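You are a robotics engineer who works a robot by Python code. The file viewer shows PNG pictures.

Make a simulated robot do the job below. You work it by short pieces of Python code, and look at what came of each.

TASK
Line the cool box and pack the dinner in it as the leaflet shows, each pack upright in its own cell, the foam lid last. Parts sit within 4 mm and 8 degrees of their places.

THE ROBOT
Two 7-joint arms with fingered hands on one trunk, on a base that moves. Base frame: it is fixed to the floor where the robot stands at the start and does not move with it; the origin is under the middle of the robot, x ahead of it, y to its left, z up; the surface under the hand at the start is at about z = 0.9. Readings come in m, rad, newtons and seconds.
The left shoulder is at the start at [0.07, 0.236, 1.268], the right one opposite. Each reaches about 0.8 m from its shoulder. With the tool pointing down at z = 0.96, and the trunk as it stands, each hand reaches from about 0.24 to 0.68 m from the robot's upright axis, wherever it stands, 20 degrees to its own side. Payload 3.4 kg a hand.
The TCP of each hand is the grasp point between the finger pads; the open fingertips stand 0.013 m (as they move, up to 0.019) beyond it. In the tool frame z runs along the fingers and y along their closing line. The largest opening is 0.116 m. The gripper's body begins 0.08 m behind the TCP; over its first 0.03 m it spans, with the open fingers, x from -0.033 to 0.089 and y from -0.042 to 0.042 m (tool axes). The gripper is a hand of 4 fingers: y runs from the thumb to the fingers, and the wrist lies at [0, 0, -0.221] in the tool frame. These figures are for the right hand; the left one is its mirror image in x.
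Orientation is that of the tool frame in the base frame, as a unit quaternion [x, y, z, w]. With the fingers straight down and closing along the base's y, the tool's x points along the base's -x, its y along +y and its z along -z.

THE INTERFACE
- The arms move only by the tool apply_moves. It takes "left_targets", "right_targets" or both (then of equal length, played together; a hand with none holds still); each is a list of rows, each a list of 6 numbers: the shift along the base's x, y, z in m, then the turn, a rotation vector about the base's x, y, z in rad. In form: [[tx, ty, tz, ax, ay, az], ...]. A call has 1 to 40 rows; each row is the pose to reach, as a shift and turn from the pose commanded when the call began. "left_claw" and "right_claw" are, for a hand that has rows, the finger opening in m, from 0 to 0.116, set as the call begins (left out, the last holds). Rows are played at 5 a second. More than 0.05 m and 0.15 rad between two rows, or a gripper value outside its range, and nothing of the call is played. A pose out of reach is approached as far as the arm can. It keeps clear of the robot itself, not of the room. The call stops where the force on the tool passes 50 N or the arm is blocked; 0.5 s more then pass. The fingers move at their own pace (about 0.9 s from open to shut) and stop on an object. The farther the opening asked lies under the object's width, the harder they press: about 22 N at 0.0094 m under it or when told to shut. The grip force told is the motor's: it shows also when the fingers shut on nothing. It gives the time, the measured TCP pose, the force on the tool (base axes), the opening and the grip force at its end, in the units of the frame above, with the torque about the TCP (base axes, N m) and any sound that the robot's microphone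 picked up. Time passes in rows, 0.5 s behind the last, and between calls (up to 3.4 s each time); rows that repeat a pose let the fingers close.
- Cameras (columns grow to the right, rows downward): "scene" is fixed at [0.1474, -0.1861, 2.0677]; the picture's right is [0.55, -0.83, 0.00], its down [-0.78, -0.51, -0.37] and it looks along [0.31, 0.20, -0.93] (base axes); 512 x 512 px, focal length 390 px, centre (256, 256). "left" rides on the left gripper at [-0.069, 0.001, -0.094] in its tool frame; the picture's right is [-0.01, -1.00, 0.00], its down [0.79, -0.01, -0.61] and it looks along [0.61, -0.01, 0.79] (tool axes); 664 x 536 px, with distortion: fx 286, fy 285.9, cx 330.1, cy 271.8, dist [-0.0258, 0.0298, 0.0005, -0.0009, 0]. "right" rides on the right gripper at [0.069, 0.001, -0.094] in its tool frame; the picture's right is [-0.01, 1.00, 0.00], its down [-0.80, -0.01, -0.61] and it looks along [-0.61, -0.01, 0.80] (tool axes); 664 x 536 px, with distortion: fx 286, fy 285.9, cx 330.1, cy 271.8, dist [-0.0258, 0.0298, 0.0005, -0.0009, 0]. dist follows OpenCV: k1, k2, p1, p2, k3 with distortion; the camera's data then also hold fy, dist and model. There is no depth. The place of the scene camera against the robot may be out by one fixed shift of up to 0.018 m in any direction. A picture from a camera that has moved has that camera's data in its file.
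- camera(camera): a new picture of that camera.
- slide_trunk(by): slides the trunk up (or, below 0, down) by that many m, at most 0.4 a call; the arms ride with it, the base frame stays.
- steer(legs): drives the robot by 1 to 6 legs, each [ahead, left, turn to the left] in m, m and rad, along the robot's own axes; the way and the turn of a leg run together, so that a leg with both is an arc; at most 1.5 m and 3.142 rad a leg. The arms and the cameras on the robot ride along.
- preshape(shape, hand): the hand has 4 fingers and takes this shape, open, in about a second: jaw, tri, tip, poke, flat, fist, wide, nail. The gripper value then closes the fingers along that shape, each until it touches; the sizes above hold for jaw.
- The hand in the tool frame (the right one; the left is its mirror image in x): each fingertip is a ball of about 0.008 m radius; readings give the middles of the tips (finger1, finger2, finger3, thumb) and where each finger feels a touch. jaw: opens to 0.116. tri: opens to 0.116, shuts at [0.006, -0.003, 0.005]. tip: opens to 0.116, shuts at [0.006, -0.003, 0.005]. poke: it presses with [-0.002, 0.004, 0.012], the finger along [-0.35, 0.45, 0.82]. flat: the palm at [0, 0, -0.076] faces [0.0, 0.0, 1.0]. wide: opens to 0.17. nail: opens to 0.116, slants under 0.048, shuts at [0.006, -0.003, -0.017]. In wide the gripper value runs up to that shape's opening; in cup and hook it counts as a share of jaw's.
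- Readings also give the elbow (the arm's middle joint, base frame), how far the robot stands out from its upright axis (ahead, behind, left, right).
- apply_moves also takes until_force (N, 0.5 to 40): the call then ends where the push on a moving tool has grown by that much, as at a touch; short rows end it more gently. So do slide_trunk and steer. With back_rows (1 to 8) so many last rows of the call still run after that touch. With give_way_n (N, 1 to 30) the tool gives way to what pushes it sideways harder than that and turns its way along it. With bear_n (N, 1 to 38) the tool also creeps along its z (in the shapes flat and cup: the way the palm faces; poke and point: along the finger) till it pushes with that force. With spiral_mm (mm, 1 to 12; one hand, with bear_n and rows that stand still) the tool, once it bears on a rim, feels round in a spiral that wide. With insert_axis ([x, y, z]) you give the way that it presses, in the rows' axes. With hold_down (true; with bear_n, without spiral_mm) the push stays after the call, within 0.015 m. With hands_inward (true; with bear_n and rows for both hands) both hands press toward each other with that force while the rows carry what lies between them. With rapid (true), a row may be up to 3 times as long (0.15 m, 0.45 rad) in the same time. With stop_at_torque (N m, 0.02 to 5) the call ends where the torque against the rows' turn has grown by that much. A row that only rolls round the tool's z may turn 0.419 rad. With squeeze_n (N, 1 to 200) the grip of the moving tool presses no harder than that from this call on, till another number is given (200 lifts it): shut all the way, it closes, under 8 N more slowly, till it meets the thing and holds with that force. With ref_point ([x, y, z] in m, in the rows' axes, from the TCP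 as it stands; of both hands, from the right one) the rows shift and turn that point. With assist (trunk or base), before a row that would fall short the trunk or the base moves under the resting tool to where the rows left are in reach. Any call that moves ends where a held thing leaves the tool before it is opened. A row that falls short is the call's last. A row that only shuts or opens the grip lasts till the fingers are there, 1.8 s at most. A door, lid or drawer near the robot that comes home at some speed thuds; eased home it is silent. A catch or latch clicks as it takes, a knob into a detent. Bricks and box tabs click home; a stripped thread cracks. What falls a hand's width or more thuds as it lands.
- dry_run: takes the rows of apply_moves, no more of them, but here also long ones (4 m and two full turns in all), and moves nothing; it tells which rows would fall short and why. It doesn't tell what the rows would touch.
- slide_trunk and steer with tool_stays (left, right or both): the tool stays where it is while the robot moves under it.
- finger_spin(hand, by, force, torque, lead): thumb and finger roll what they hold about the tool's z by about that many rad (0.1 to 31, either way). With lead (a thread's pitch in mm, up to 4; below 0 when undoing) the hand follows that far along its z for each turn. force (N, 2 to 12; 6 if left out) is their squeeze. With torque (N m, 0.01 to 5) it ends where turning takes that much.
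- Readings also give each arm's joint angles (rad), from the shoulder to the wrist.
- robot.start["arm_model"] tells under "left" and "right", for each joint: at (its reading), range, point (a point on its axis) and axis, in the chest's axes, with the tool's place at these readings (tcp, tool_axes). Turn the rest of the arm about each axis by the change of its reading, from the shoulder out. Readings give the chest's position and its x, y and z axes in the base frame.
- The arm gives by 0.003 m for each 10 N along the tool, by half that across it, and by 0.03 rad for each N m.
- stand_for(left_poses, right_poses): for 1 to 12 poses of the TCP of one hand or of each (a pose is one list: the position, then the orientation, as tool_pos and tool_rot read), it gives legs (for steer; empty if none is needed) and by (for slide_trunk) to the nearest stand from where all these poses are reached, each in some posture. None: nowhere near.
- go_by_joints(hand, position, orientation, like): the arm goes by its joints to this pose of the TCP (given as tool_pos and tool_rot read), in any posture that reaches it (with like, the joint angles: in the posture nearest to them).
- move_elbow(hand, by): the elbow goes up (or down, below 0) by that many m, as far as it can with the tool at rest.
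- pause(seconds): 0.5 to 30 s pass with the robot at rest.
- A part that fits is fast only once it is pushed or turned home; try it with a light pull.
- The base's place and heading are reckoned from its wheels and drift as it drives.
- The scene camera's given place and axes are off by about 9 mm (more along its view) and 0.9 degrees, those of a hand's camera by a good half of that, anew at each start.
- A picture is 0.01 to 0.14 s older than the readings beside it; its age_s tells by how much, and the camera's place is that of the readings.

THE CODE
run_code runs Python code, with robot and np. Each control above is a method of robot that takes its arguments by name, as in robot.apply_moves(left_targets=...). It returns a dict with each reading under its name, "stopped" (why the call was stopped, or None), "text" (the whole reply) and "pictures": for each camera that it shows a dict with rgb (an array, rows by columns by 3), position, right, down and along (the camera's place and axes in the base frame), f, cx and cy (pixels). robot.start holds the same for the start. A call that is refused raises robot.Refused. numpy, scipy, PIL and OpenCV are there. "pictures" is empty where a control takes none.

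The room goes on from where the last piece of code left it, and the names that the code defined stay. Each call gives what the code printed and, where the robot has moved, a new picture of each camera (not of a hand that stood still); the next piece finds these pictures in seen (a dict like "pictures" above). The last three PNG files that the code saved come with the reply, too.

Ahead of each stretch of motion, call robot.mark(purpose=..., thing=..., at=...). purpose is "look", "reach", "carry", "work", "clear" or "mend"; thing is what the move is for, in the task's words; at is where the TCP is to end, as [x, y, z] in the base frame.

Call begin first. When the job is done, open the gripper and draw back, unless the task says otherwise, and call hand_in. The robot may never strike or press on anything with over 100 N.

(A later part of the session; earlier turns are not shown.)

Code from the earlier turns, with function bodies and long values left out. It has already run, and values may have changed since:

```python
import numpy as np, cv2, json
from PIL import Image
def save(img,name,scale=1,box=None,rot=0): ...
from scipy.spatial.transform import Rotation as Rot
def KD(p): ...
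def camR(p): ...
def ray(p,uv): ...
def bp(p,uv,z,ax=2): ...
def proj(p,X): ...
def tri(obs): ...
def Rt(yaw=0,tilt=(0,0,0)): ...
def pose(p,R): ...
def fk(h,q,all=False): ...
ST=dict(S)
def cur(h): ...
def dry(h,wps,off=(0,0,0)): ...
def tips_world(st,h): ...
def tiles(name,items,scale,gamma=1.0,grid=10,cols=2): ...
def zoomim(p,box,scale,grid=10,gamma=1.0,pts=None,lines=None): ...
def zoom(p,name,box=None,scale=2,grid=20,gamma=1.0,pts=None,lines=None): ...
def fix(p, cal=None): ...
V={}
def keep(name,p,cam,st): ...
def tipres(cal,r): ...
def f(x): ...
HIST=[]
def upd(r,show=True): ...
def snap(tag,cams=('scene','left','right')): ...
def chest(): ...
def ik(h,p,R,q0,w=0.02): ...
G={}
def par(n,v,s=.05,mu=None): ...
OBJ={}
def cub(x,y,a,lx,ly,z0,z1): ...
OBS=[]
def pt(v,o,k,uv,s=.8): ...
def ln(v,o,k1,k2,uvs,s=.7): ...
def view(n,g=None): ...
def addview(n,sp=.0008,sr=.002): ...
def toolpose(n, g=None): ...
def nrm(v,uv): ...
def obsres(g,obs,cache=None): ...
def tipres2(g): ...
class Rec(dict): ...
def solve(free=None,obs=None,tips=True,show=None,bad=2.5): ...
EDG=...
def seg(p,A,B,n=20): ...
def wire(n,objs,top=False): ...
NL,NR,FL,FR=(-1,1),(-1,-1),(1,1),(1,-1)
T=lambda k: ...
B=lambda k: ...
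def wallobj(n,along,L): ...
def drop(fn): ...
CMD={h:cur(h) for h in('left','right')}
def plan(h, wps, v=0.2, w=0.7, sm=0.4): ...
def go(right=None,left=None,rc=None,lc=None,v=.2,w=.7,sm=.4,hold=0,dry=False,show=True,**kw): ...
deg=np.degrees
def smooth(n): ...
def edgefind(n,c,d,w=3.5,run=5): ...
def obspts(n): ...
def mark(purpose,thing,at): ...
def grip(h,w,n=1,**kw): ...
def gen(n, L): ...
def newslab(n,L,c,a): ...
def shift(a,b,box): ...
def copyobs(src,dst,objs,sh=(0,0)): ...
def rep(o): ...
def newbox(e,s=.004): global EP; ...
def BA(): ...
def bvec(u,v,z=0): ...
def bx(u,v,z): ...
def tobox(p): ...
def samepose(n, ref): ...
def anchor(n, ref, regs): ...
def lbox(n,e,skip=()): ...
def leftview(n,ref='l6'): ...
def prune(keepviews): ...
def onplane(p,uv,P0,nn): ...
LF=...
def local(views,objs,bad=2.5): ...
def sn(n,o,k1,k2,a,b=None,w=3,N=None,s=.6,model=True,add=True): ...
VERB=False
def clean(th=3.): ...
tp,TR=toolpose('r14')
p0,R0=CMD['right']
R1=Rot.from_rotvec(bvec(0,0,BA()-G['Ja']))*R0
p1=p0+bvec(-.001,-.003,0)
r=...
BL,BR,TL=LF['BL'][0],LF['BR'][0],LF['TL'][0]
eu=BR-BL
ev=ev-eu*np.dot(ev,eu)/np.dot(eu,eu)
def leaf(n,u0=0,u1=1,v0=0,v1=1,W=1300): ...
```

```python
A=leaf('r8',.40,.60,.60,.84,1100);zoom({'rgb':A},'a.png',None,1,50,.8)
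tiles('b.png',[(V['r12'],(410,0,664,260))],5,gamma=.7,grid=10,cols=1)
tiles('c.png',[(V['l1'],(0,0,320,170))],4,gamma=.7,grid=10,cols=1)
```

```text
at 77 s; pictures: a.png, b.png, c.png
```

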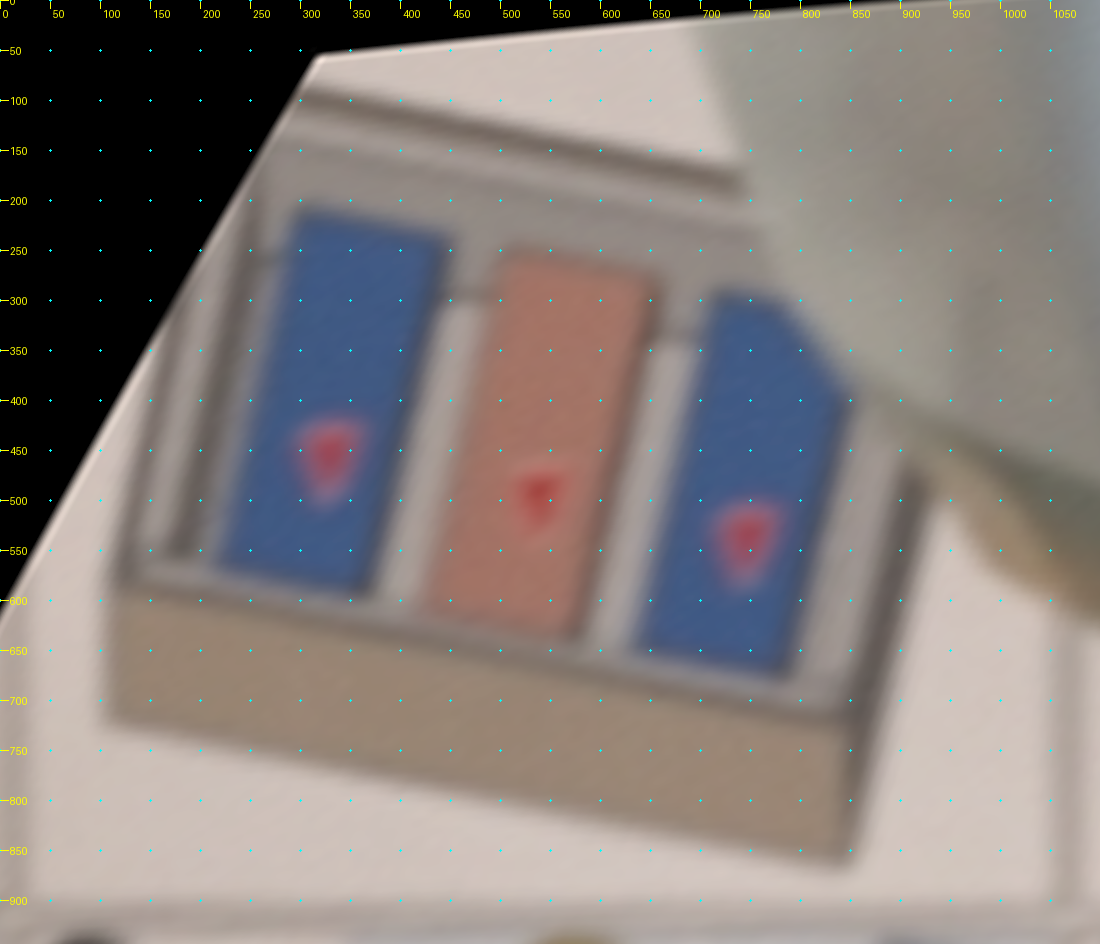

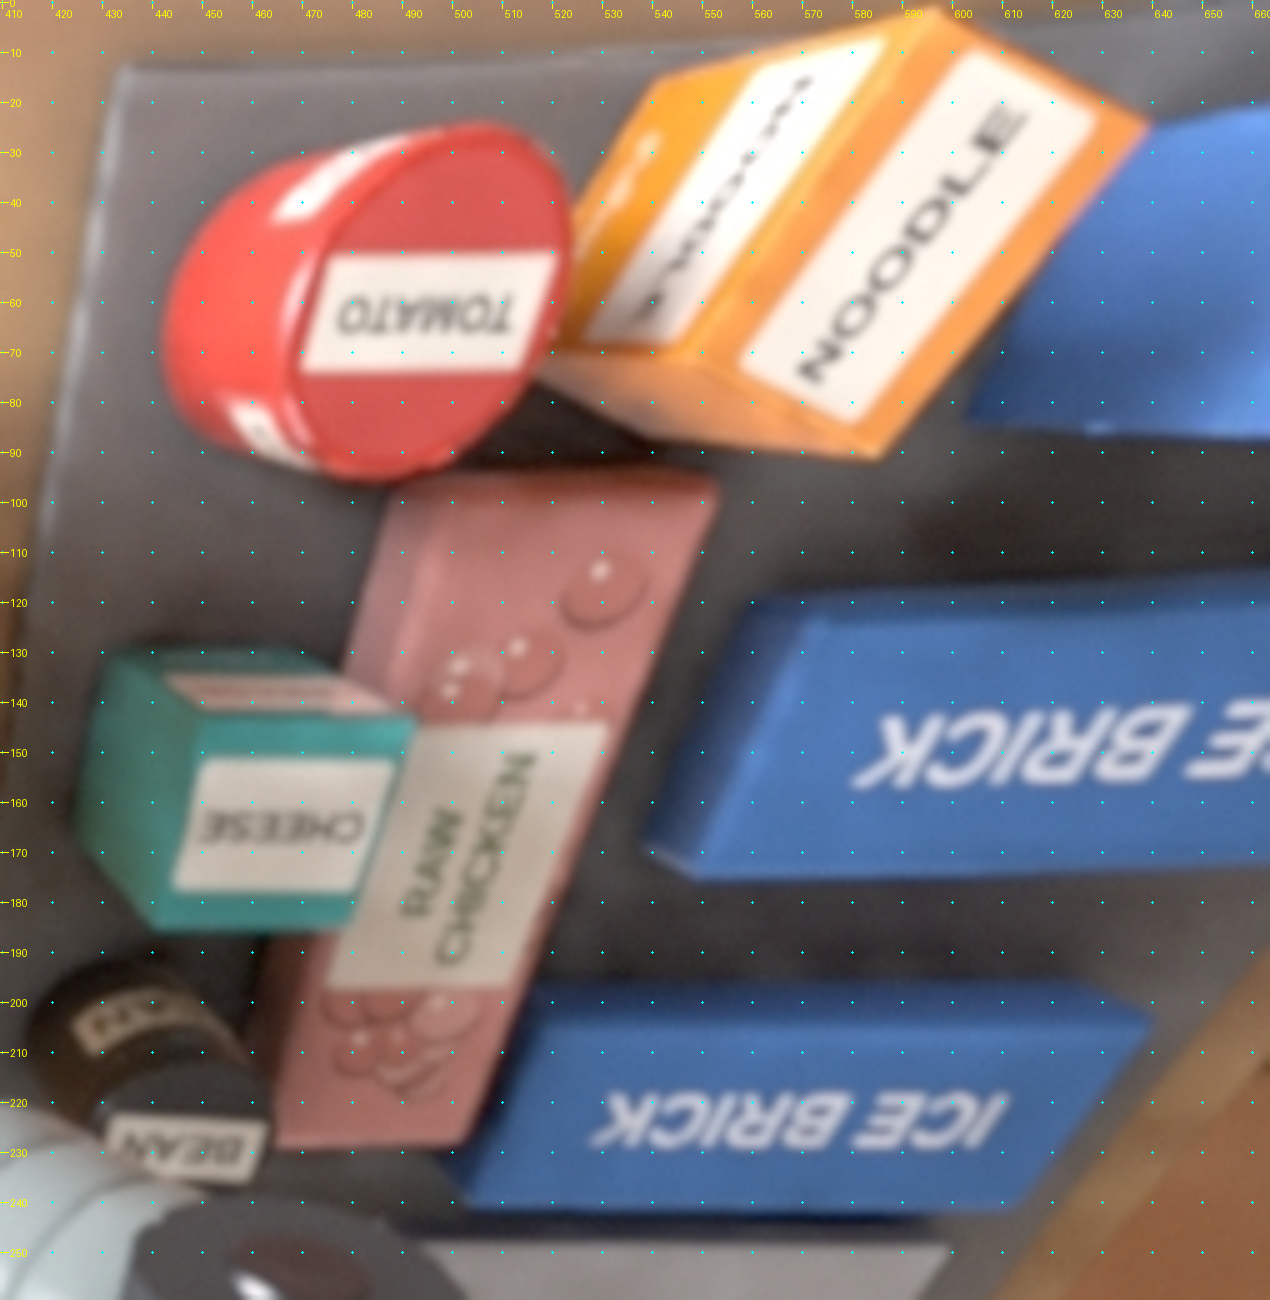

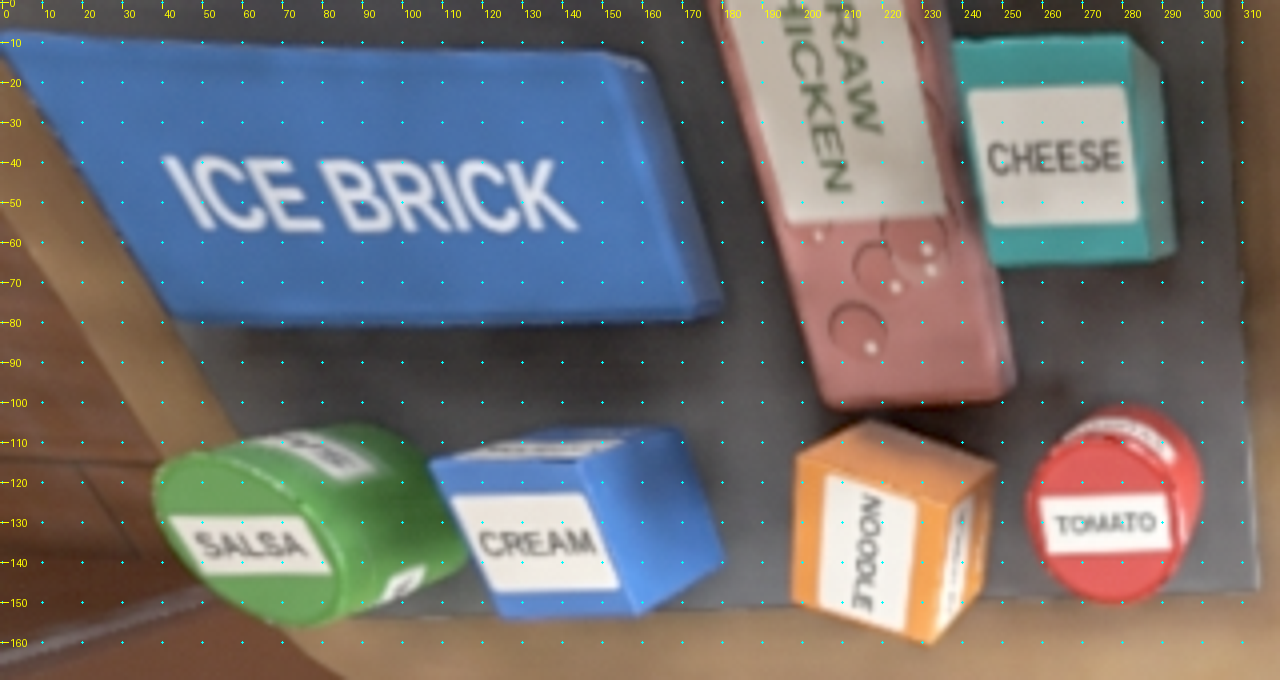

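```python
zoom(V['s14'],'a.png',(100,155,240,275),9,5,.7)
zoom(V['r13'],'b.png',(440,0,664,400),3,10,.7)
A=leaf('r5',.40,.60,.60,.84,1100);zoom({'rgb':A},'c.png',None,1,50,.8)
```

```text
at 77 s; pictures: a.png, b.png, c.png
```

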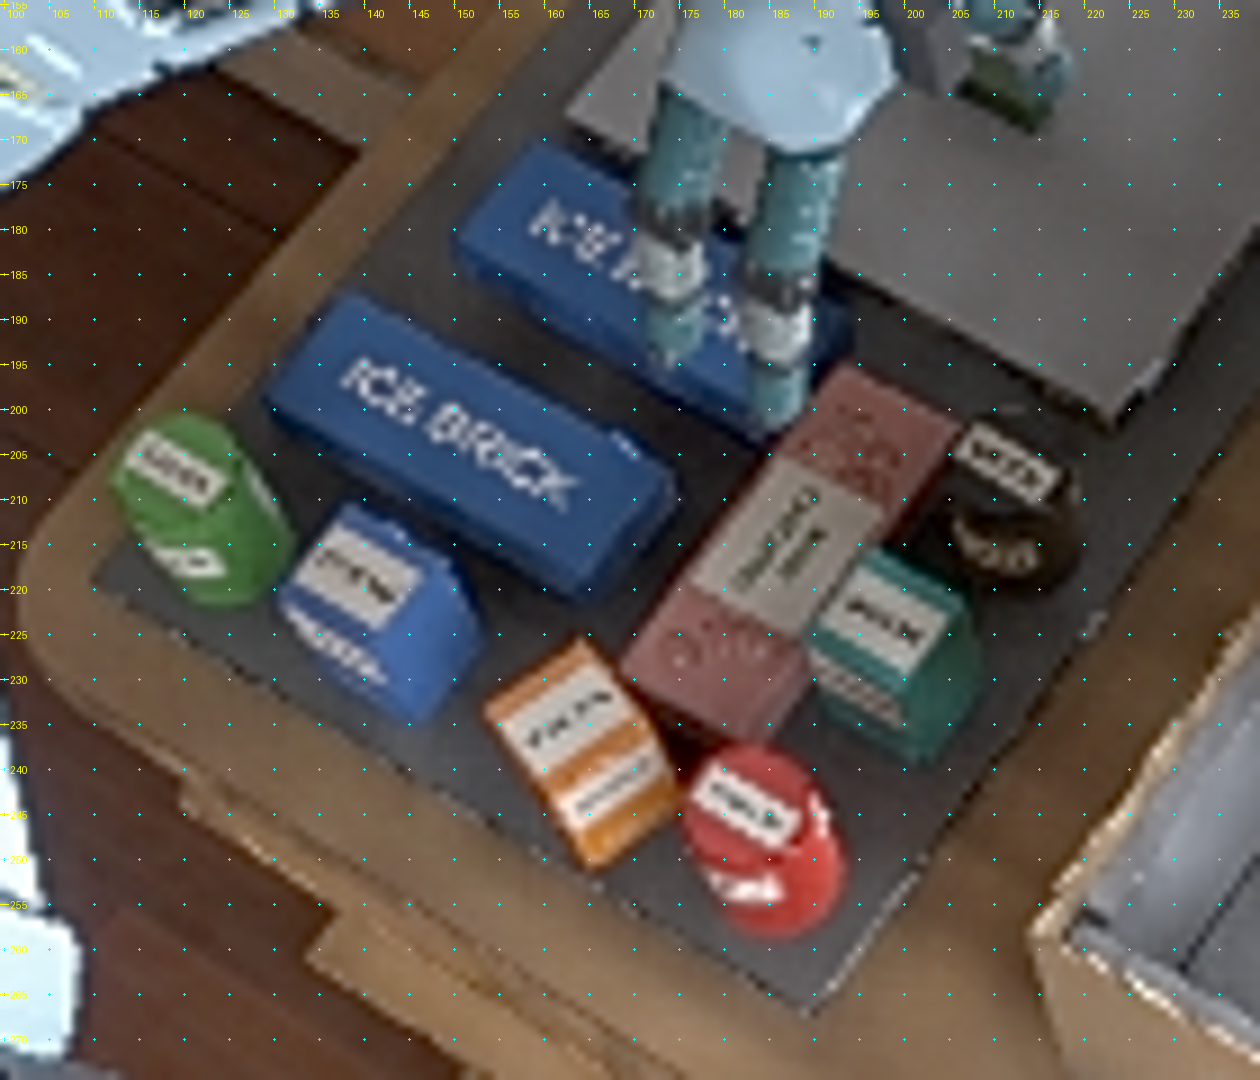

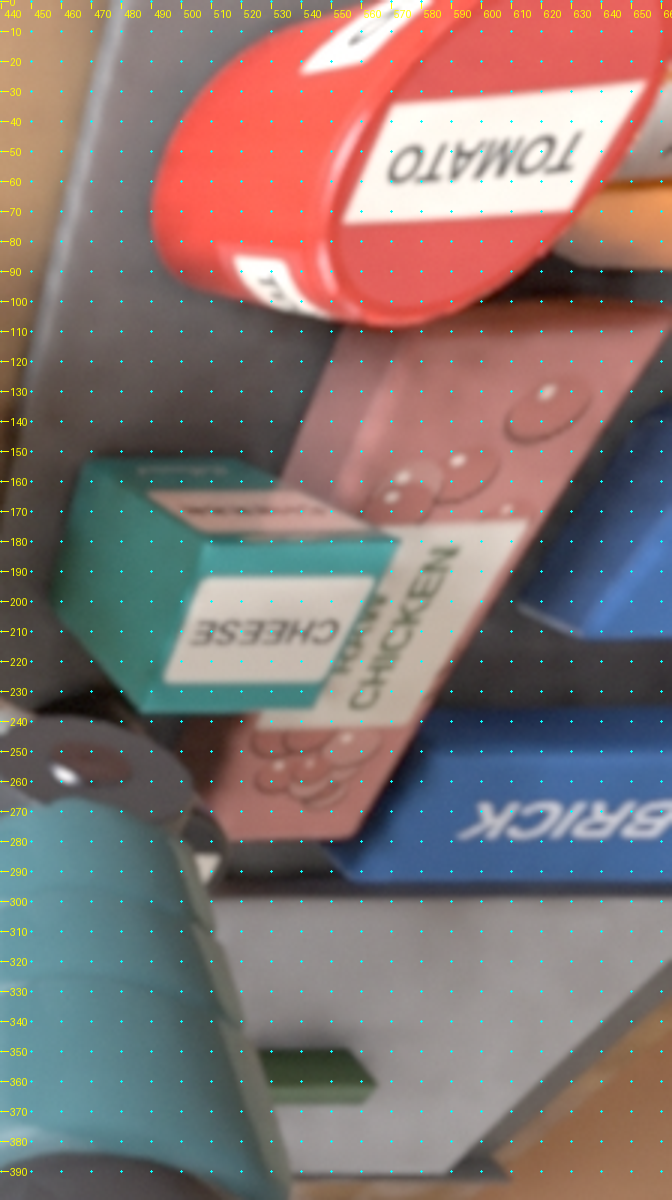

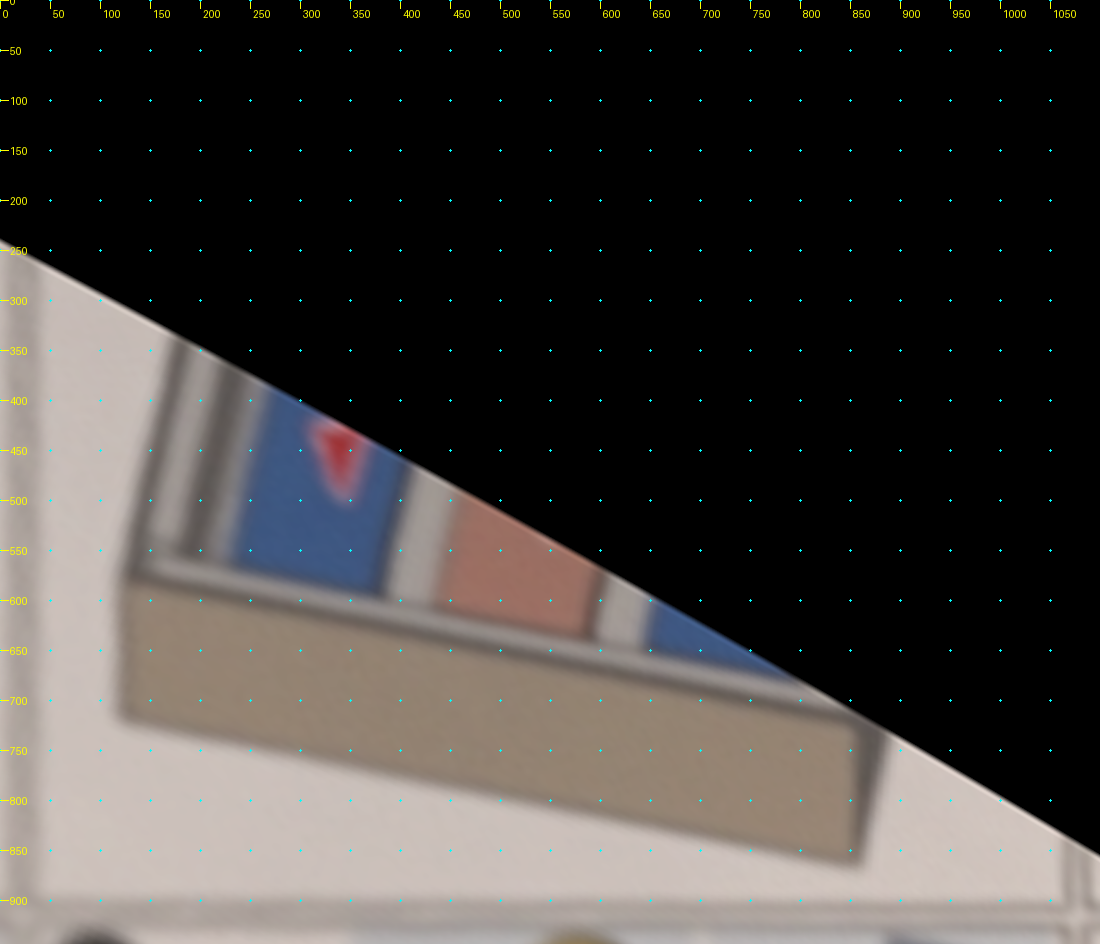

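```python
def obsres(g,obs,cache=None):
    vs={};os_={};out=[]
    for v,o,k1,k2,uv,s in obs:
        if v not in vs: q=view(v,g);vs[v]=(q['position'],np.array([q['right'],q['down'],q['along']]),q['f'])
        if o not in os_: os_[o]=OBJ[o](g)
        t,Rm,f=vs[v];n=nrm(v,uv)
        if k1=='ring':   # points on a level circle; k2 = height share
            c=os_[o]((0,0,k2));r=np.linalg.norm(os_[o]((1,0,k2))-c);d=n@Rm;lam=(c[2]-t[2])/d[:,2];X=t+d*lam[:,None]-c
            e=X/np.linalg.norm(X,axis=1)[:,None];A=(c+r*e-t)@Rm.T;Bq=(c+r*e+.001*np.cross([0,0,1],e)-t)@Rm.T;l=np.cross(A,Bq)
            out.append((n*l).sum(1)/np.hypot(l[:,0],l[:,1])*f/s);continue
        A=Rm@(os_[o](k1)-t)
        if k2 is None: out.append((A[:2]/A[2]-n[0,:2])*f/s)
        else:
            Bq=Rm@(os_[o](k2)-t);l=np.cross(A,Bq);out.append(n@l/np.hypot(l[0],l[1])*f/s)
    return out
def ring(v,o,h,uvs,s=.7): OBS.append((v,o,'ring',h,np.array(uvs,float).reshape(-1,2),s))
def ringline(n,o,h):
    f=OBJ[o](G);t=np.linspace(0,2*np.pi,40);return proj(view(n),[f((np.cos(a),np.sin(a),h)) for a in t])
CANS=set()
def wire(n,objs,top=False):
    p=view(n);L=[]
    for o in objs:
        if o in CANS: L+=[ringline(n,o,1)]+([] if top else [ringline(n,o,0)]);continue
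        f=OBJ[o](G) if isinstance(o,str) else o
        for a,b in EDG:
            if not top or (a[2] and b[2]): L.append(seg(p,f(a),f(b)))
    return L
def block(n,x,y,a,dims,z0=None,can=False,s=.02):
    # dims: names of lx, ly, height
    par(n+'x',x,s);par(n+'y',y,s)
    if not can: par(n+'a',a,.2)
    else: CANS.add(n)
    if z0 is not None: par(n+'z',z0,.01)
    def F(g):
        zb=g[n+'z'] if z0 is not None else g['zt']+g['mt']
        return cub(g[n+'x'],g[n+'y'],0 if can else g[n+'a'],g[dims[0]],g[dims[1]],zb,zb+g[dims[2]])
    OBJ[n]=F
for k,v in dict(iW=.054,iL=.15,iH=.025,kW=.054,kL=.15,kH=.025).items(): par(k,v,.02)
block('i1',.505,.44,0,('iW','iL','iH'));block('i2',.585,.44,0,('iW','iL','iH'));block('ck',.52,.32,0,('kL','kW','kH'))
n='r12'
ln(n,'i1',T(FL),T(FR),[(556,175.5),(600,174.7),(660,172)]);ln(n,'i1',B(NL),B(NR),[(570,118.3),(655,113)],1);ln(n,'i1',B(NR),B(FR),[(557,125),(540,165)],1);ln(n,'i1',T(NR),T(FR),[(570,128),(551,170)],1.5);ln(n,'i1',B(FR),T(FR),[(543,173)])
ln(n,'i2',T(FL),T(FR),[(510,241.3),(605,241.5)]);ln(n,'i2',T(NL),T(FL),[(636,209),(615,238)]);ln(n,'i2',B(NL),B(NR),[(530,196),(615,195.3)],1);ln(n,'i2',B(NL),T(NL),[(631,199.3)]);ln(n,'i2',B(FR),T(FR),[(500,236)],1)
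ln(n,'ck',T(NL),T(FL),[(552,104),(532,148),(504,224)]);ln(n,'ck',T(FL),T(FR),[(470,229.3),(497,229)]);ln(n,'ck',B(NL),B(NR),[(505,94),(535,93)],1);ln(n,'ck',B(NR),B(FR),[(486,103),(478,131)])
n='l1'
ln(n,'i1',T(FL),T(FR),[(12,7.7),(80,11.3),(145,12.3)]);ln(n,'i1',T(NL),T(FL),[(5,19),(39,72)]);ln(n,'i1',B(NR),B(FR),[(163.5,22),(178.5,68)]);ln(n,'i1',B(NL),B(NR),[(70,81),(160,80)],1)
ln(n,'ck',T(NL),T(FL),[(177,4),(203,92)]);ln(n,'ck',B(NR),B(FR),[(238,4),(249,73),(252.5,90)]);ln(n,'ck',T(NL),T(NR),[(212,102),(240,101)],1)
n='l2'
sn(n,'ck',T(NR),T(FR),(255,79.5),(380,71),model=False,w=2.5);sn(n,'ck',T(FL),T(FR),(395.3,6),(391.5,60),model=False,w=2.5);sn(n,'ck',T(NL),T(NR),(231.5,14),(243,68),model=False,w=2.5)
n='s14'
pt(n,'i1',T(FL),(138,186.3),.8);pt(n,'i1',T(NL),(128.3,198.7),.8);pt(n,'i1',B(NR),(164,222),.8);pt(n,'i2',T(FL),(159,169.7),.8);pt(n,'i2',T(NL),(149.3,181),.8);pt(n,'ck',T(FL),(193.5,194.5),.8);pt(n,'ck',T(NL),(168.3,228.7),.8);pt(n,'ck',T(FR),(206,202),.8)
n='r13'
ln(n,'i2',T(FL),T(FR),[(562,294),(660,293.5)]);ln(n,'i2',B(FR),T(FR),[(552,287)],1);ln(n,'i2',B(NL),B(NR),[(590,235.5),(660,234.5)],1.2);ln(n,'i1',T(FL),T(FR),[(640,212.5),(660,212)]);ln(n,'i1',B(FR),T(FR),[(622,207)]);ln(n,'ck',T(FL),T(FR),[(520,279.5),(552,278.5)]);ln(n,'ck',T(NL),T(FL),[(660,114),(618,175),(562,273)])
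# packs
for k,v in dict(chW=.036,chL=.048,chH=.06,crW=.036,crL=.048,crH=.06,noW=.036,noL=.048,noH=.06,toD=.044,toH=.06,saD=.044,saH=.06,beD=.044,beH=.06).items(): par(k,v,.02)
block('che',.51,.25,0,('chL','chW','chH'));block('cre',.41,.4,0,('crL','crW','crH'));block('noo',.41,.32,-.3,('noL','noW','noH'))
block('tom',.42,.25,0,('toD','toD','toH'),can=True);block('sal',.41,.48,0,('saD','saD','saH'),can=True);block('bea',.58,.25,0,('beD','beD','beH'),can=True)
for k,uv in[(T(FL),(237,9)),(T(FR),(281.5,8)),(T(NR),(286.5,64.5)),(T(NL),(246.5,66.5)),(B(NR),(294,62.5)),(B(FR),(289.5,17))]: pt('l1','che',k,uv,1)
for k,uv in[(T(NR),(449,143.5)),(T(NL),(493,142.5)),(T(FL),(479.5,185.5)),(T(FR),(440,186)),(B(NR),(431,130)),(B(FR),(424,165))]: pt('r12','che',k,uv,1)
for k,uv in[(T(NR),(507,180)),(T(NL),(573.5,179)),(T(FL),(544,235.5)),(T(FR),(487,237.5)),(B(NR),(468,152.5)),(B(FR),(457,200))]: pt('r13','che',k,uv,1.2)
for k,uv in[(T(NL),(273,98)),(T(NR),(280,146)),(T(FR),(318.5,144)),(T(FL),(316.5,96))]: pt('l2','che',k,uv,1)
for k,uv in[(T(FL),(106.5,115.5)),(T(FR),(144,115)),(T(NR),(159.5,153.5)),(T(NL),(124.5,154)),(B(NR),(181,139.5)),(B(FR),(170,106))]: pt('l1','cre',k,uv,1)
for k,uv in[(T(FL),(138,210)),(T(NL),(130,219.5)),(B(NR),(145.3,235.3)),(B(FR),(153.3,225.5))]: pt('s14','cre',k,uv,.8)
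for k,uv in[(T(FL),(198.3,113.5)),(T(FR),(236,124.5)),(T(NR),(232.5,161)),(T(NL),(197,150)),(B(FR),(248.5,115.5)),(B(NR),(245,149)),(B(FL),(216.5,104))]: pt('l1','noo',k,uv,1)
for k,uv in[(T(NR),(597,0.5)),(T(NL),(640,25)),(T(FL),(585,92)),(T(FR),(548,71.5)),(B(NR),(541,16))]: pt('r12','noo',k,uv,1.2)
for k,uv in[(T(NR),(154.5,48.5)),(T(FR),(206.5,68.5)),(B(FR),(227.5,65.5))]: pt('l2','noo',k,uv,1)
ring('l1','tom',1,[(256,127),(261,142),(278,150.5),(291,145),(266,111)]);ring('l1','tom',0,[(279,100.5),(293,105),(300,118)])
ring('r12','tom',1,[(506,24),(521,34),(524.5,48),(515,74),(500,90),(483,96)]);ring('r12','tom',0,[(442,66),(447,49),(445,79),(460,35)])
ring('l2','tom',1,[(190,119),(195,104),(197,137),(218,149.3)]);ring('l2','tom',0,[(228,91),(244,99),(251,115)])
ring('l1','sal',1,[(37.5,121),(43,113),(42,135),(57,150),(73,156)]);ring('l1','sal',0,[(88,105.5),(101,109)]);ring('s14','sal',1,[(119,200.3),(113,204),(111.5,208),(123.5,201.7)]);ring('s14','sal',0,[(123,222),(129,220),(132.3,214)])
ring('l2','bea',1,[(396,120),(391,135),(372,144.3),(356,137)]);ring('l2','bea',0,[(370,87.5),(355,93),(347,110)]);ring('r12','bea',0,[(437,192.5),(422,196),(414.5,207)],1);ring('r12','bea',1,[(464.5,222),(450,237.5)],1);ring('s14','bea',0,[(211,221),(217,218.5),(219.5,213)],1)
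solve(show=lambda n:n[:2] in('i1','i2','ck','iW','iL','iH','kW','kL','kH','ch','cr','no','to','sa','be','mt','zt'))
OL=['i1','i2','ck','che','cre','noo','tom','sal','bea']
tiles('a.png',[(V['r12'],(410,0,664,260),None,wire('r12',OL))],4.5,gamma=.7,grid=10,cols=1)
tiles('b.png',[(V['l1'],(0,0,320,170),None,wire('l1',OL)),(V['l2'],(140,0,460,160),None,wire('l2',OL))],3.5,gamma=.7,grid=10,cols=1)
```

```text
rms 0.7 n 306
zt=0.9011(0.7) mt=0.0082(0.8) ch=0.0040(0.2) iW=0.0559(0.6) iL=0.1456(1.0) iH=0.0235(0.9) kW=0.0552(0.8) kL=0.1496(0.8) kH=0.0231(1.2) i1x=0.4721(0.5) i1y=0.4680(0.9) i1a=0.0501(4.3) i2x=0.5643(0.7) i2y=0.4532(1.2) i2a=0.0341(6.6) ckx=0.5020(0.5) cky=0.3385(0.6) cka=0.0626(3.7) chW=0.0422(0.5) chL=0.0415(0.4) chH=0.0640(0.8) crW=0.0417(1.2) crL=0.0410(0.8) crH=0.0658(2.0) noW=0.0417(0.7) noL=0.0418(0.5) noH=0.0652(1.0) toD=0.0462(0.4) toH=0.0619(1.1) saD=0.0458(1.3) saH=0.0629(2.3) beD=0.0458(0.8) beH=0.0562(2.5) chex=0.4847(0.4) chey=0.2752(0.4) chea=0.0435(7.1) crex=0.3959(0.7) crey=0.4380(1.2) crea=0.0347(15.9) noox=0.3935(0.5) nooy=0.3435(0.6) nooa=-0.3084(8.9) tomx=0.4016(0.4) tomy=0.2717(0.4) salx=0.3930(0.8) saly=0.5206(1.6) beax=0.5597(0.6) beay=0.2765(0.5)
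at 77 s; pictures: a.png, b.png
```

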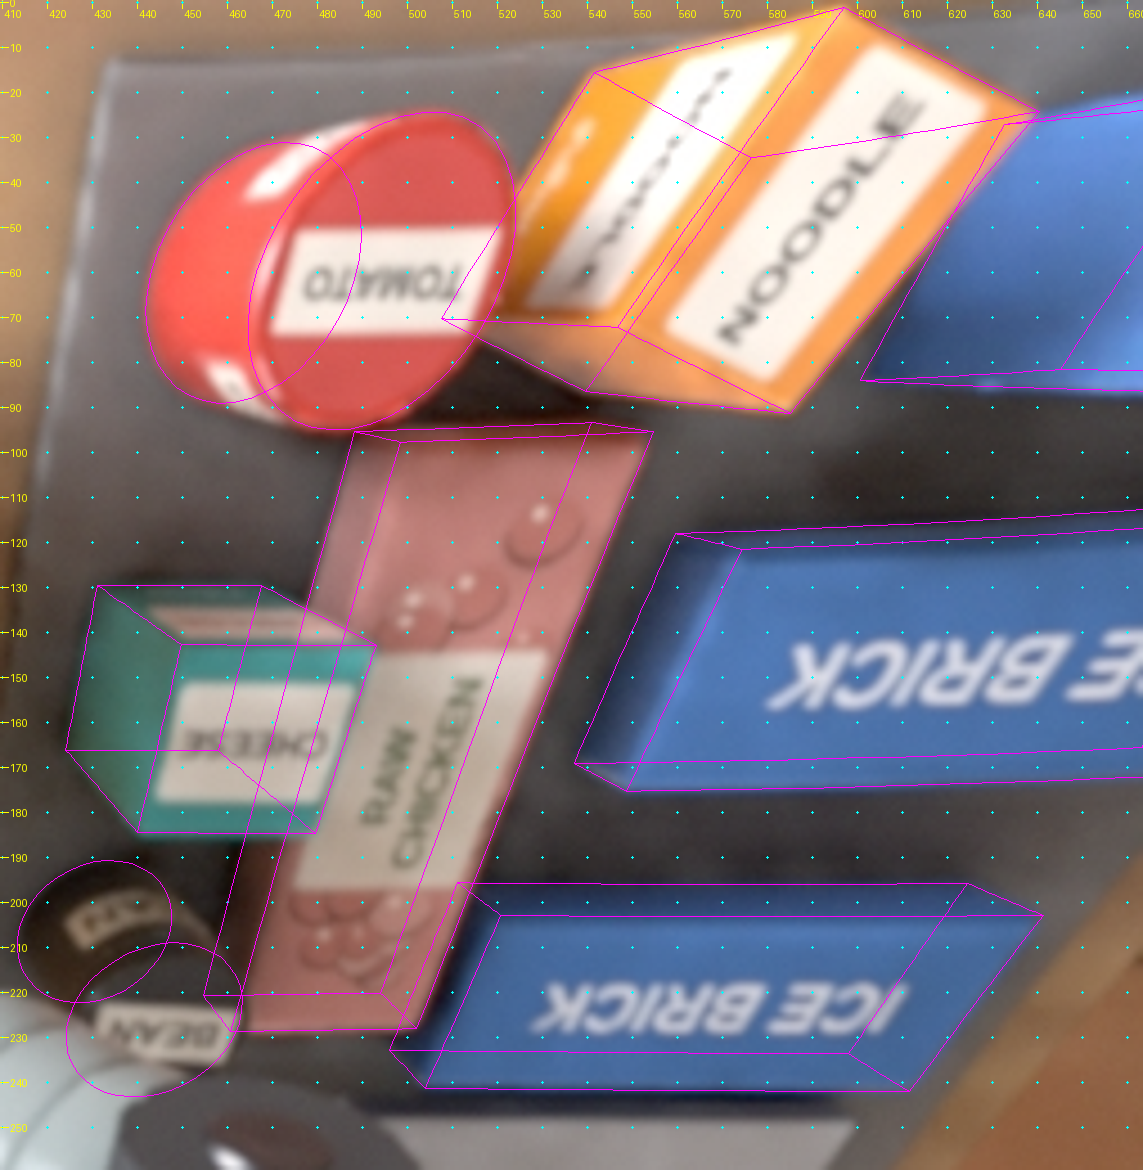

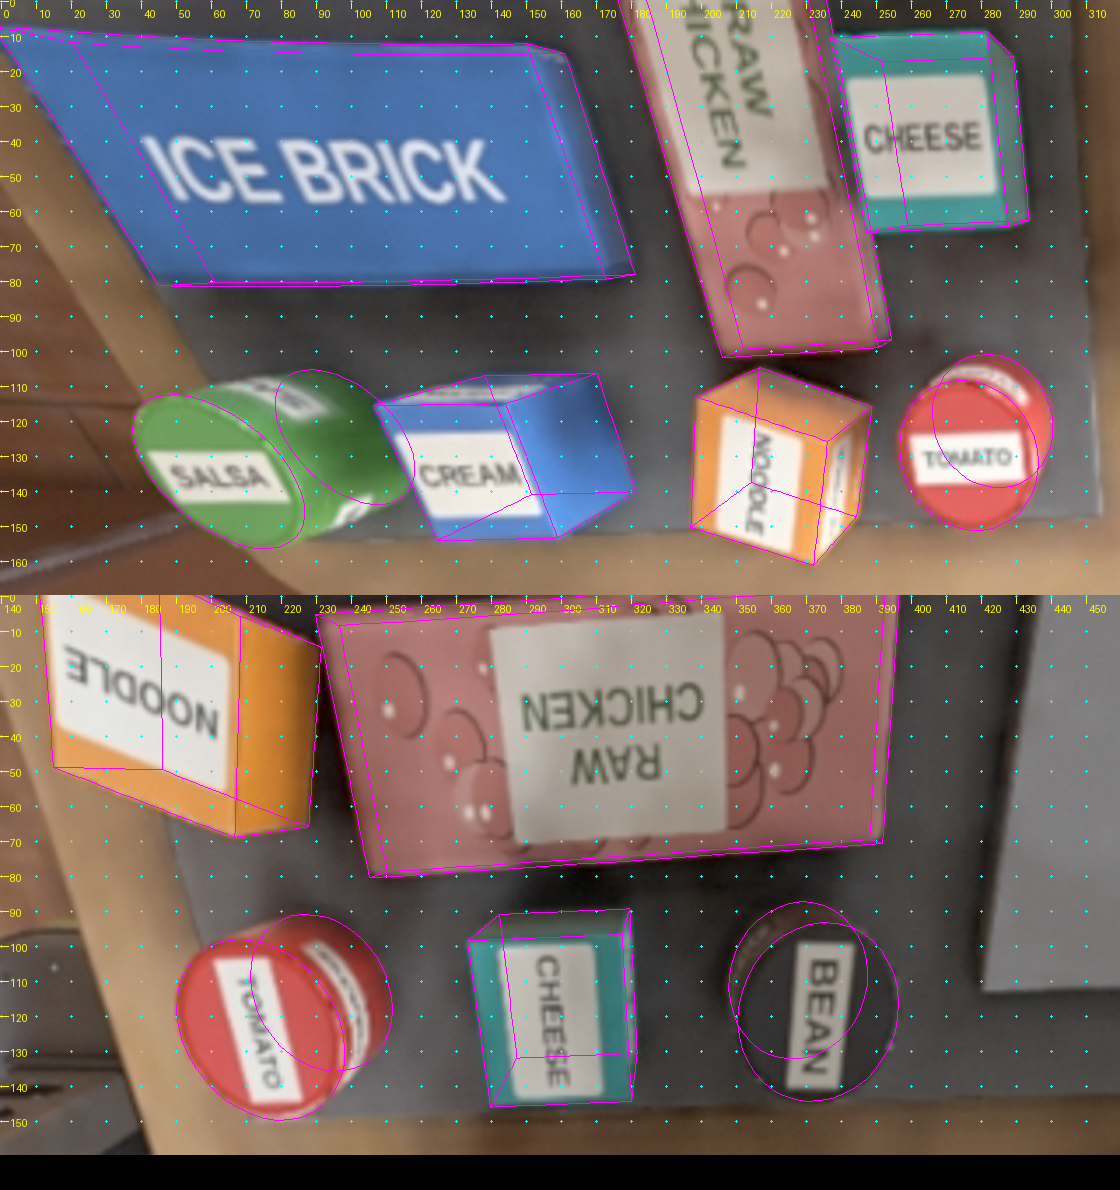

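```python
def objpt(n,lx,ly,z):
    a=G.get(n+'a',0);return np.array([G[n+'x']+np.cos(a)*lx-np.sin(a)*ly,G[n+'y']+np.sin(a)*lx+np.cos(a)*ly,z])
ZM=G['zt']+G['mt']
p0,R0=CMD['right']
pg=objpt('i2',0,-.017,.9265);Rg=Rt(90+deg(G['i2a']))
WR=[(p0+[0,0,.045],R0,.15),((.50,-.25,1.20),Rt(90))]
WL=[(pg+[-.005,-.02,.14],Rg,.12),(pg+[0,0,.10],Rg,.1)]
go(right=WR,left=WL+[(pg,Rg)],dry=True)
mark('clear','second short foam wall',p0+[0,0,.05])
grip('right',.028)
mark('reach','ice brick',pg)
go(right=WR,left=WL,lc=.07)
snap('16')
zoom(V['l16'],'a.png',None,2,20,.7,lines=wire('l16',OL))
zoom(V['r16'],'b.png',(200,180,470,440),4,10,.7,lines=wire('r16',['box6'],True))
```

```text
16 every row is in reach
t=78.5 stopped=None
 l pos [0.52   0.2708 1.1997] ypr [89.8  0.1  0.1] F [-0.4, 0.4, 0.1] M [-0.03, 0.0, -0.02] open 0.1159 grip 0.0
 r pos [ 0.4799 -0.1129  1.0503] ypr [ 2.4 -0.1 -0.1] F [-0.9, -0.6, 0.4] M [-0.01, 0.0, 0.0] open 0.0274 grip 0.0
  > left_mean force: [0.25, -0.1, -0.05]
  > right_mean force: [-0.13, 0.35, -0.08]
t=82.0 stopped=None
 l pos [0.5649 0.4364 1.0259] ypr [91.9  0.1  0.1] F [-0.5, 0.2, -0.5] M [-0.02, -0.02, -0.01] open 0.0709 grip 0.1
 r pos [ 0.5004 -0.2512  1.2004] ypr [89.7 -0.2  0.2] F [0.1, -0.3, 0.6] M [0.0, -0.02, -0.02] open 0.0275 grip 0.1
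  r meas-cmd mm [ 0.4 -1.2  0.4] deg [ 0.16  0.16 -0.32]
  l meas-cmd mm [ 0.   0.2 -0.6] deg [-0.08  0.08 -0.01]
at 82 s; pictures: scene, right, left, a.png, b.png
```

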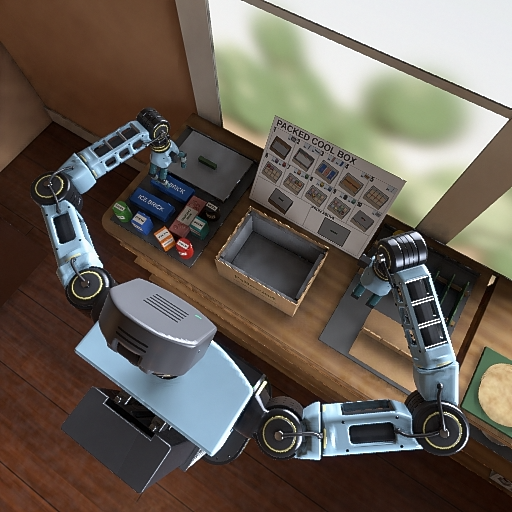

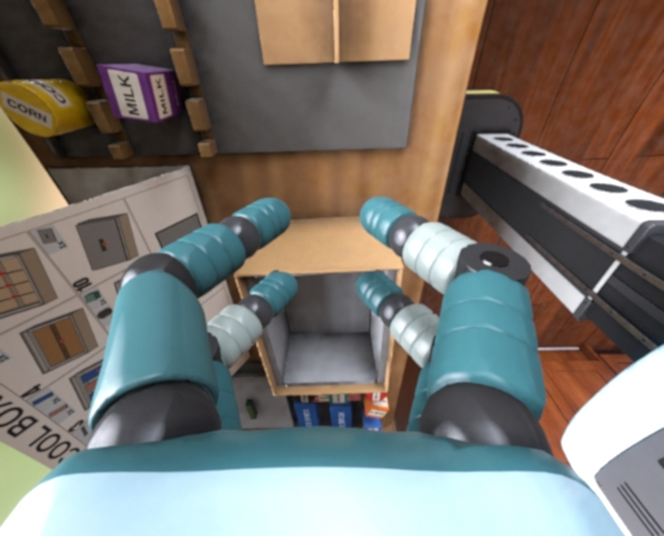

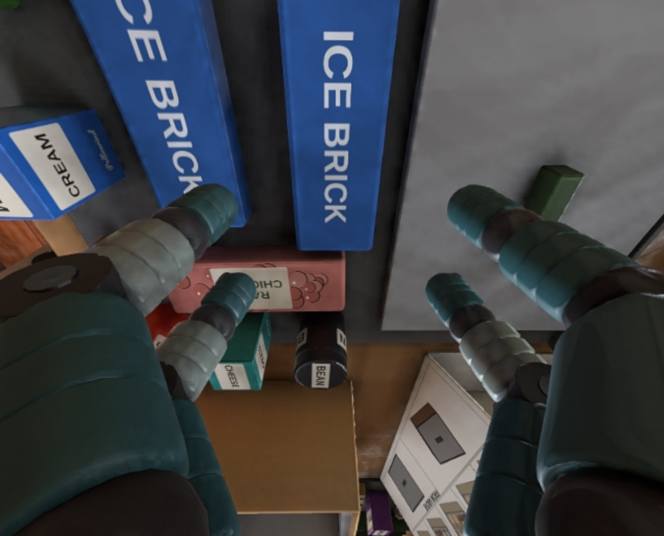

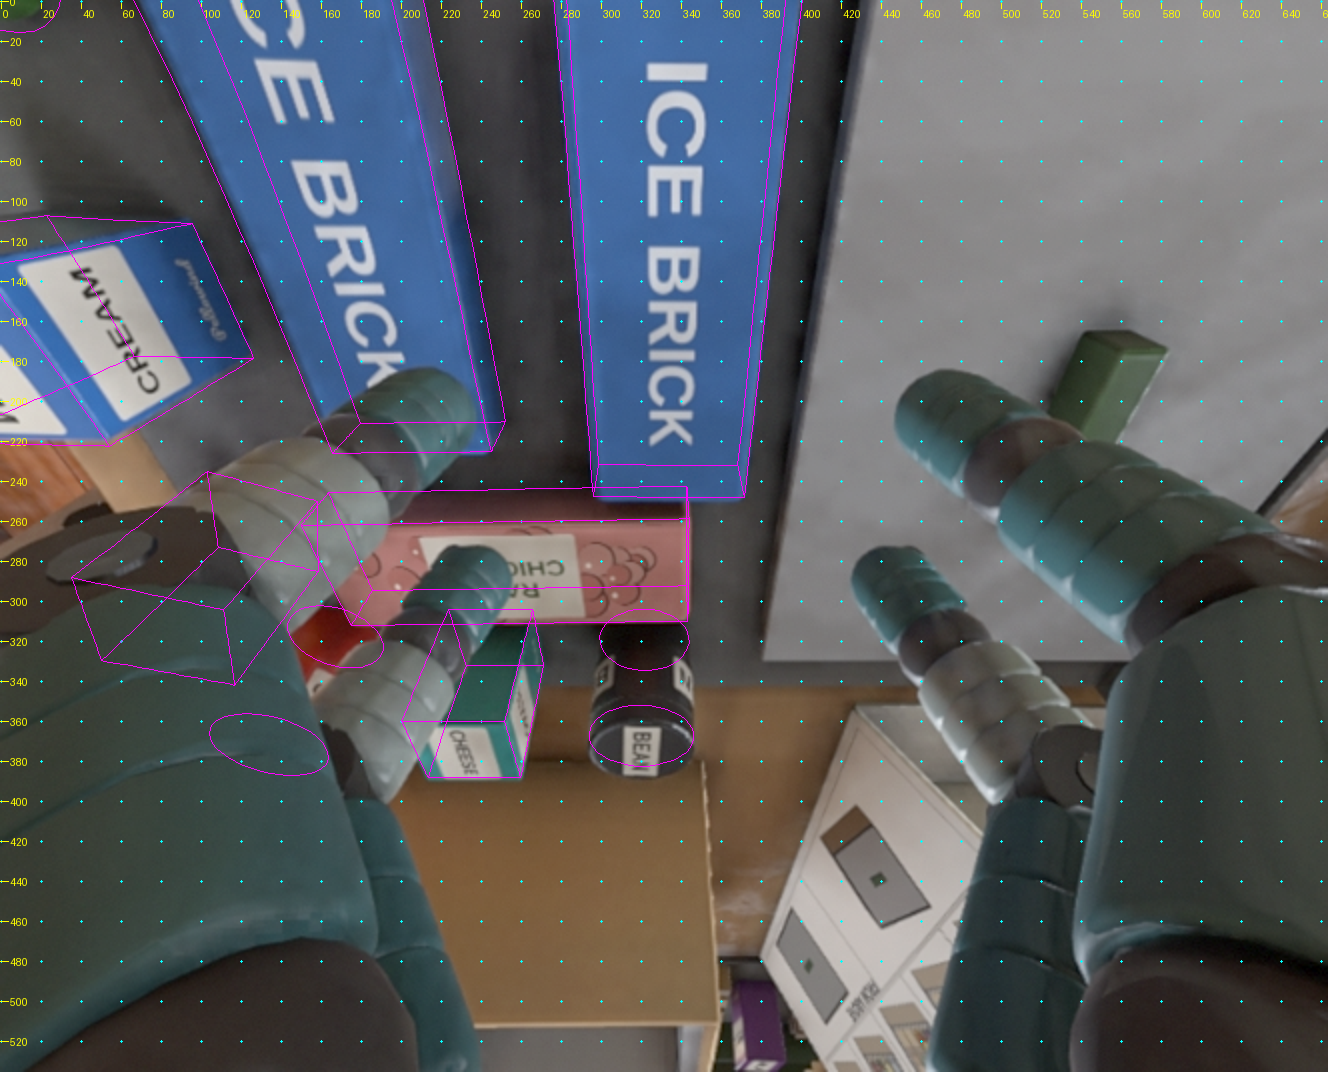

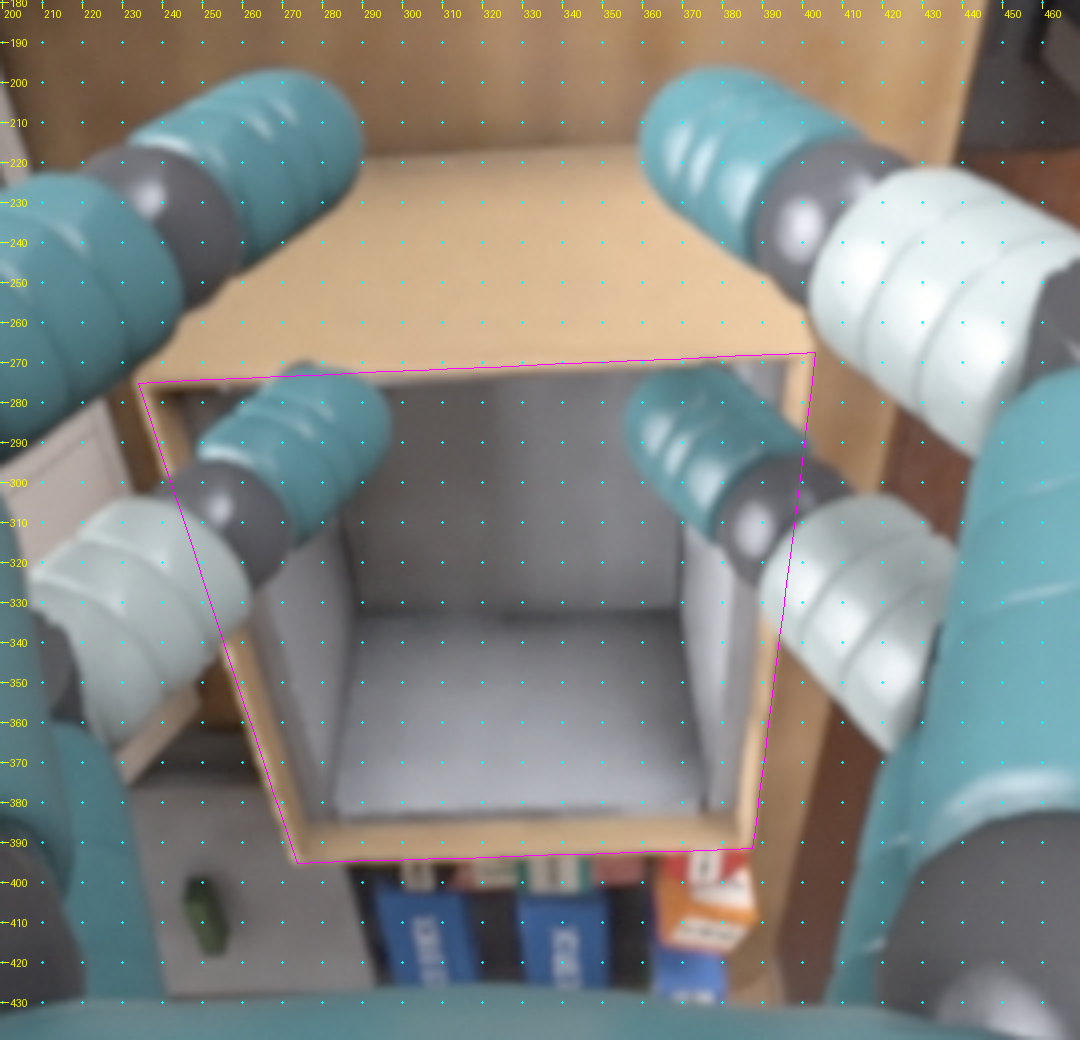

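```python
n='l16'
sn(n,'i2',T(NL),T(NR),(277.5,8),(296,238),w=3);sn(n,'i2',T(FL),T(FR),(399,8),(373,238),w=3);sn(n,'i2',T(NR),T(FR),(305,250),(365,250),w=3,model=False)
sn(n,'i1',T(NL),T(NR),(73,8),(158,200),w=4);sn(n,'i1',B(FL),B(FR),(213,8),(249,200),w=3);sn(n,'i1',T(NR),T(FR),(236,227),w=2,model=False)
sn(n,'ck',T(NR),T(FR),(255,311.5),(335,310.5),w=2.5);sn(n,'ck',T(FL),T(FR),(344.5,268),(344.5,302),w=2.5);sn(n,'ck',B(NL),B(FL),(215,247),(285,246),w=2.5,model=False)
ring(n,'bea',1,[(320,388.3),(299,380),(293.7,367),(347.5,369),(342,381)])
for k,uv in[(T(NR),(213,390.3)),(T(FR),(261,390)),(T(FL),(251,361)),(B(FR),(272,333))]: pt(n,'che',k,uv,1)
for k,uv in[(B(FL),(94.5,110)),(B(FR),(125,177)),(T(FR),(53,219.5))]: pt(n,'cre',k,uv,1.2)
for k,v in dict(dW=.19,dL=.26,dH=.012,hW=.014,hL=.06,hH=.018).items(): par(k,v,.02)
block('lid',.712,.41,.02,('dW','dL','dH'))
OBJ['hdl']=lambda g:cub(g['lidx'],g['lidy'],g['lida'],g['hW'],g['hL'],g['zt']+g['mt']+g['dH'],g['zt']+g['mt']+g['dH']+g['hH'])
pt(n,'lid',T(NR),(381.5,330));ln(n,'lid',T(NR),T(NL),[(431,5),(403,200)],1.2);ln(n,'lid',B(NR),B(NL),[(426,5)],1.2);ln(n,'lid',T(NR),T(FR),[(440,330),(555,330.5)])
pt('l2','lid',T(NR),(420.3,112.7));pt('l2','lid',T(FR),(594,104));ln('l2','lid',T(FR),T(FL),[(648,3)]);ln('l2','lid',T(NR),T(NL),[(436,3)],1.2)
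pt('s14','lid',T(NL),(162.3,167.5),.8);pt('s0','lid',T(FL),(191.5,130),.8);pt('s0','lid',T(FR),(253.5,161.5),.8);pt('r12','lid',T(NL),(599.5,248.5),1)
pt(n,'hdl',B(NL),(541,165),1.2);pt(n,'hdl',B(FL),(564,164.5),1.2);pt(n,'hdl',T(FL),(583.5,174),1.2);pt(n,'hdl',T(NL),(559,175),1.5)
pt('r13','hdl',T(NL),(565.5,361),1.2);pt('r13','hdl',T(FL),(559.5,367),1.2);pt('r13','hdl',B(NL),(555,349),1.2)
solve(show=lambda n:n[:2] in('i1','i2','ck','iW','iL','iH','kW','kL','kH','ch','cr','be','mt','zt','li','dW','dL','dH','hW','hL','hH','le') and '_' not in n)
zoom(V['l16'],'a.png',(0,0,664,420),2,20,.7,lines=wire('l16',OL+['lid','hdl']))
tp,TR=toolpose('l16');print(tp,CMD['left'][0],(Rot.from_matrix(TR)*Rt().inv()).as_euler('ZYX',degrees=True))
print([ (round(h['clock']),h['right_joint angles']) for h in HIST if 55<h.get('clock',0)<62 and 'right_joint angles' in h][:3],ST['left_joint angles'])
```

```text
rms 0.72 n 321
  bad ('r12', 'bea', 'ring', 1) [ 0.1 -4.5]
left0=-0.0039(0.2) left1=0.0011(0.2) left2=0.0139(0.2) left3=-0.0072(0.7) left4=-0.0015(0.8) left5=0.0013(0.7) zt=0.9012(0.7) mt=0.0083(0.7) ch=0.0040(0.2) iW=0.0553(0.3) iL=0.1470(0.8) iH=0.0226(0.6) kW=0.0551(0.5) kL=0.1500(0.5) kH=0.0223(0.6) i1x=0.4723(0.5) i1y=0.4684(0.7) i1a=0.0487(3.1) i2x=0.5639(0.5) i2y=0.4526(0.6) i2a=0.0347(3.0) ckx=0.5021(0.4) cky=0.3385(0.4) cka=0.0623(3.4) chW=0.0422(0.4) chL=0.0415(0.4) chH=0.0639(0.5) crW=0.0414(0.6) crL=0.0409(0.8) crH=0.0643(0.8) beD=0.0459(0.5) beH=0.0589(0.7) chex=0.4845(0.4) chey=0.2751(0.4) chea=0.0464(6.7) crex=0.3954(0.6) crey=0.4392(0.6) crea=0.0359(13.3) beax=0.5596(0.5) beay=0.2766(0.5) dW=0.1890(0.9) dL=0.2578(1.8) dH=0.0090(0.9) hW=0.0142(0.8) hL=0.0693(1.7) hH=0.0191(0.8) lidx=0.7077(0.7) lidy=0.4086(0.9) lida=0.0452(2.8)
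[0.5659 0.4368 1.0258] [0.5649 0.4362 1.0265] [92.1519 -0.0338  0.1909]
[(56, [1.819, -0.19, -1.468, 1.161, -1.367, 1.714, 2.902]), (58, [1.754, -0.175, -1.524, 1.208, -1.405, 1.646, 2.916]), (61, [1.632, -0.168, -1.635, 1.244, -1.489, 1.508, 2.941])] [1.499, 1.185, -1.552, 1.421, -1.59, 1.518, 0.271]
at 82 s; pictures: a.png
```

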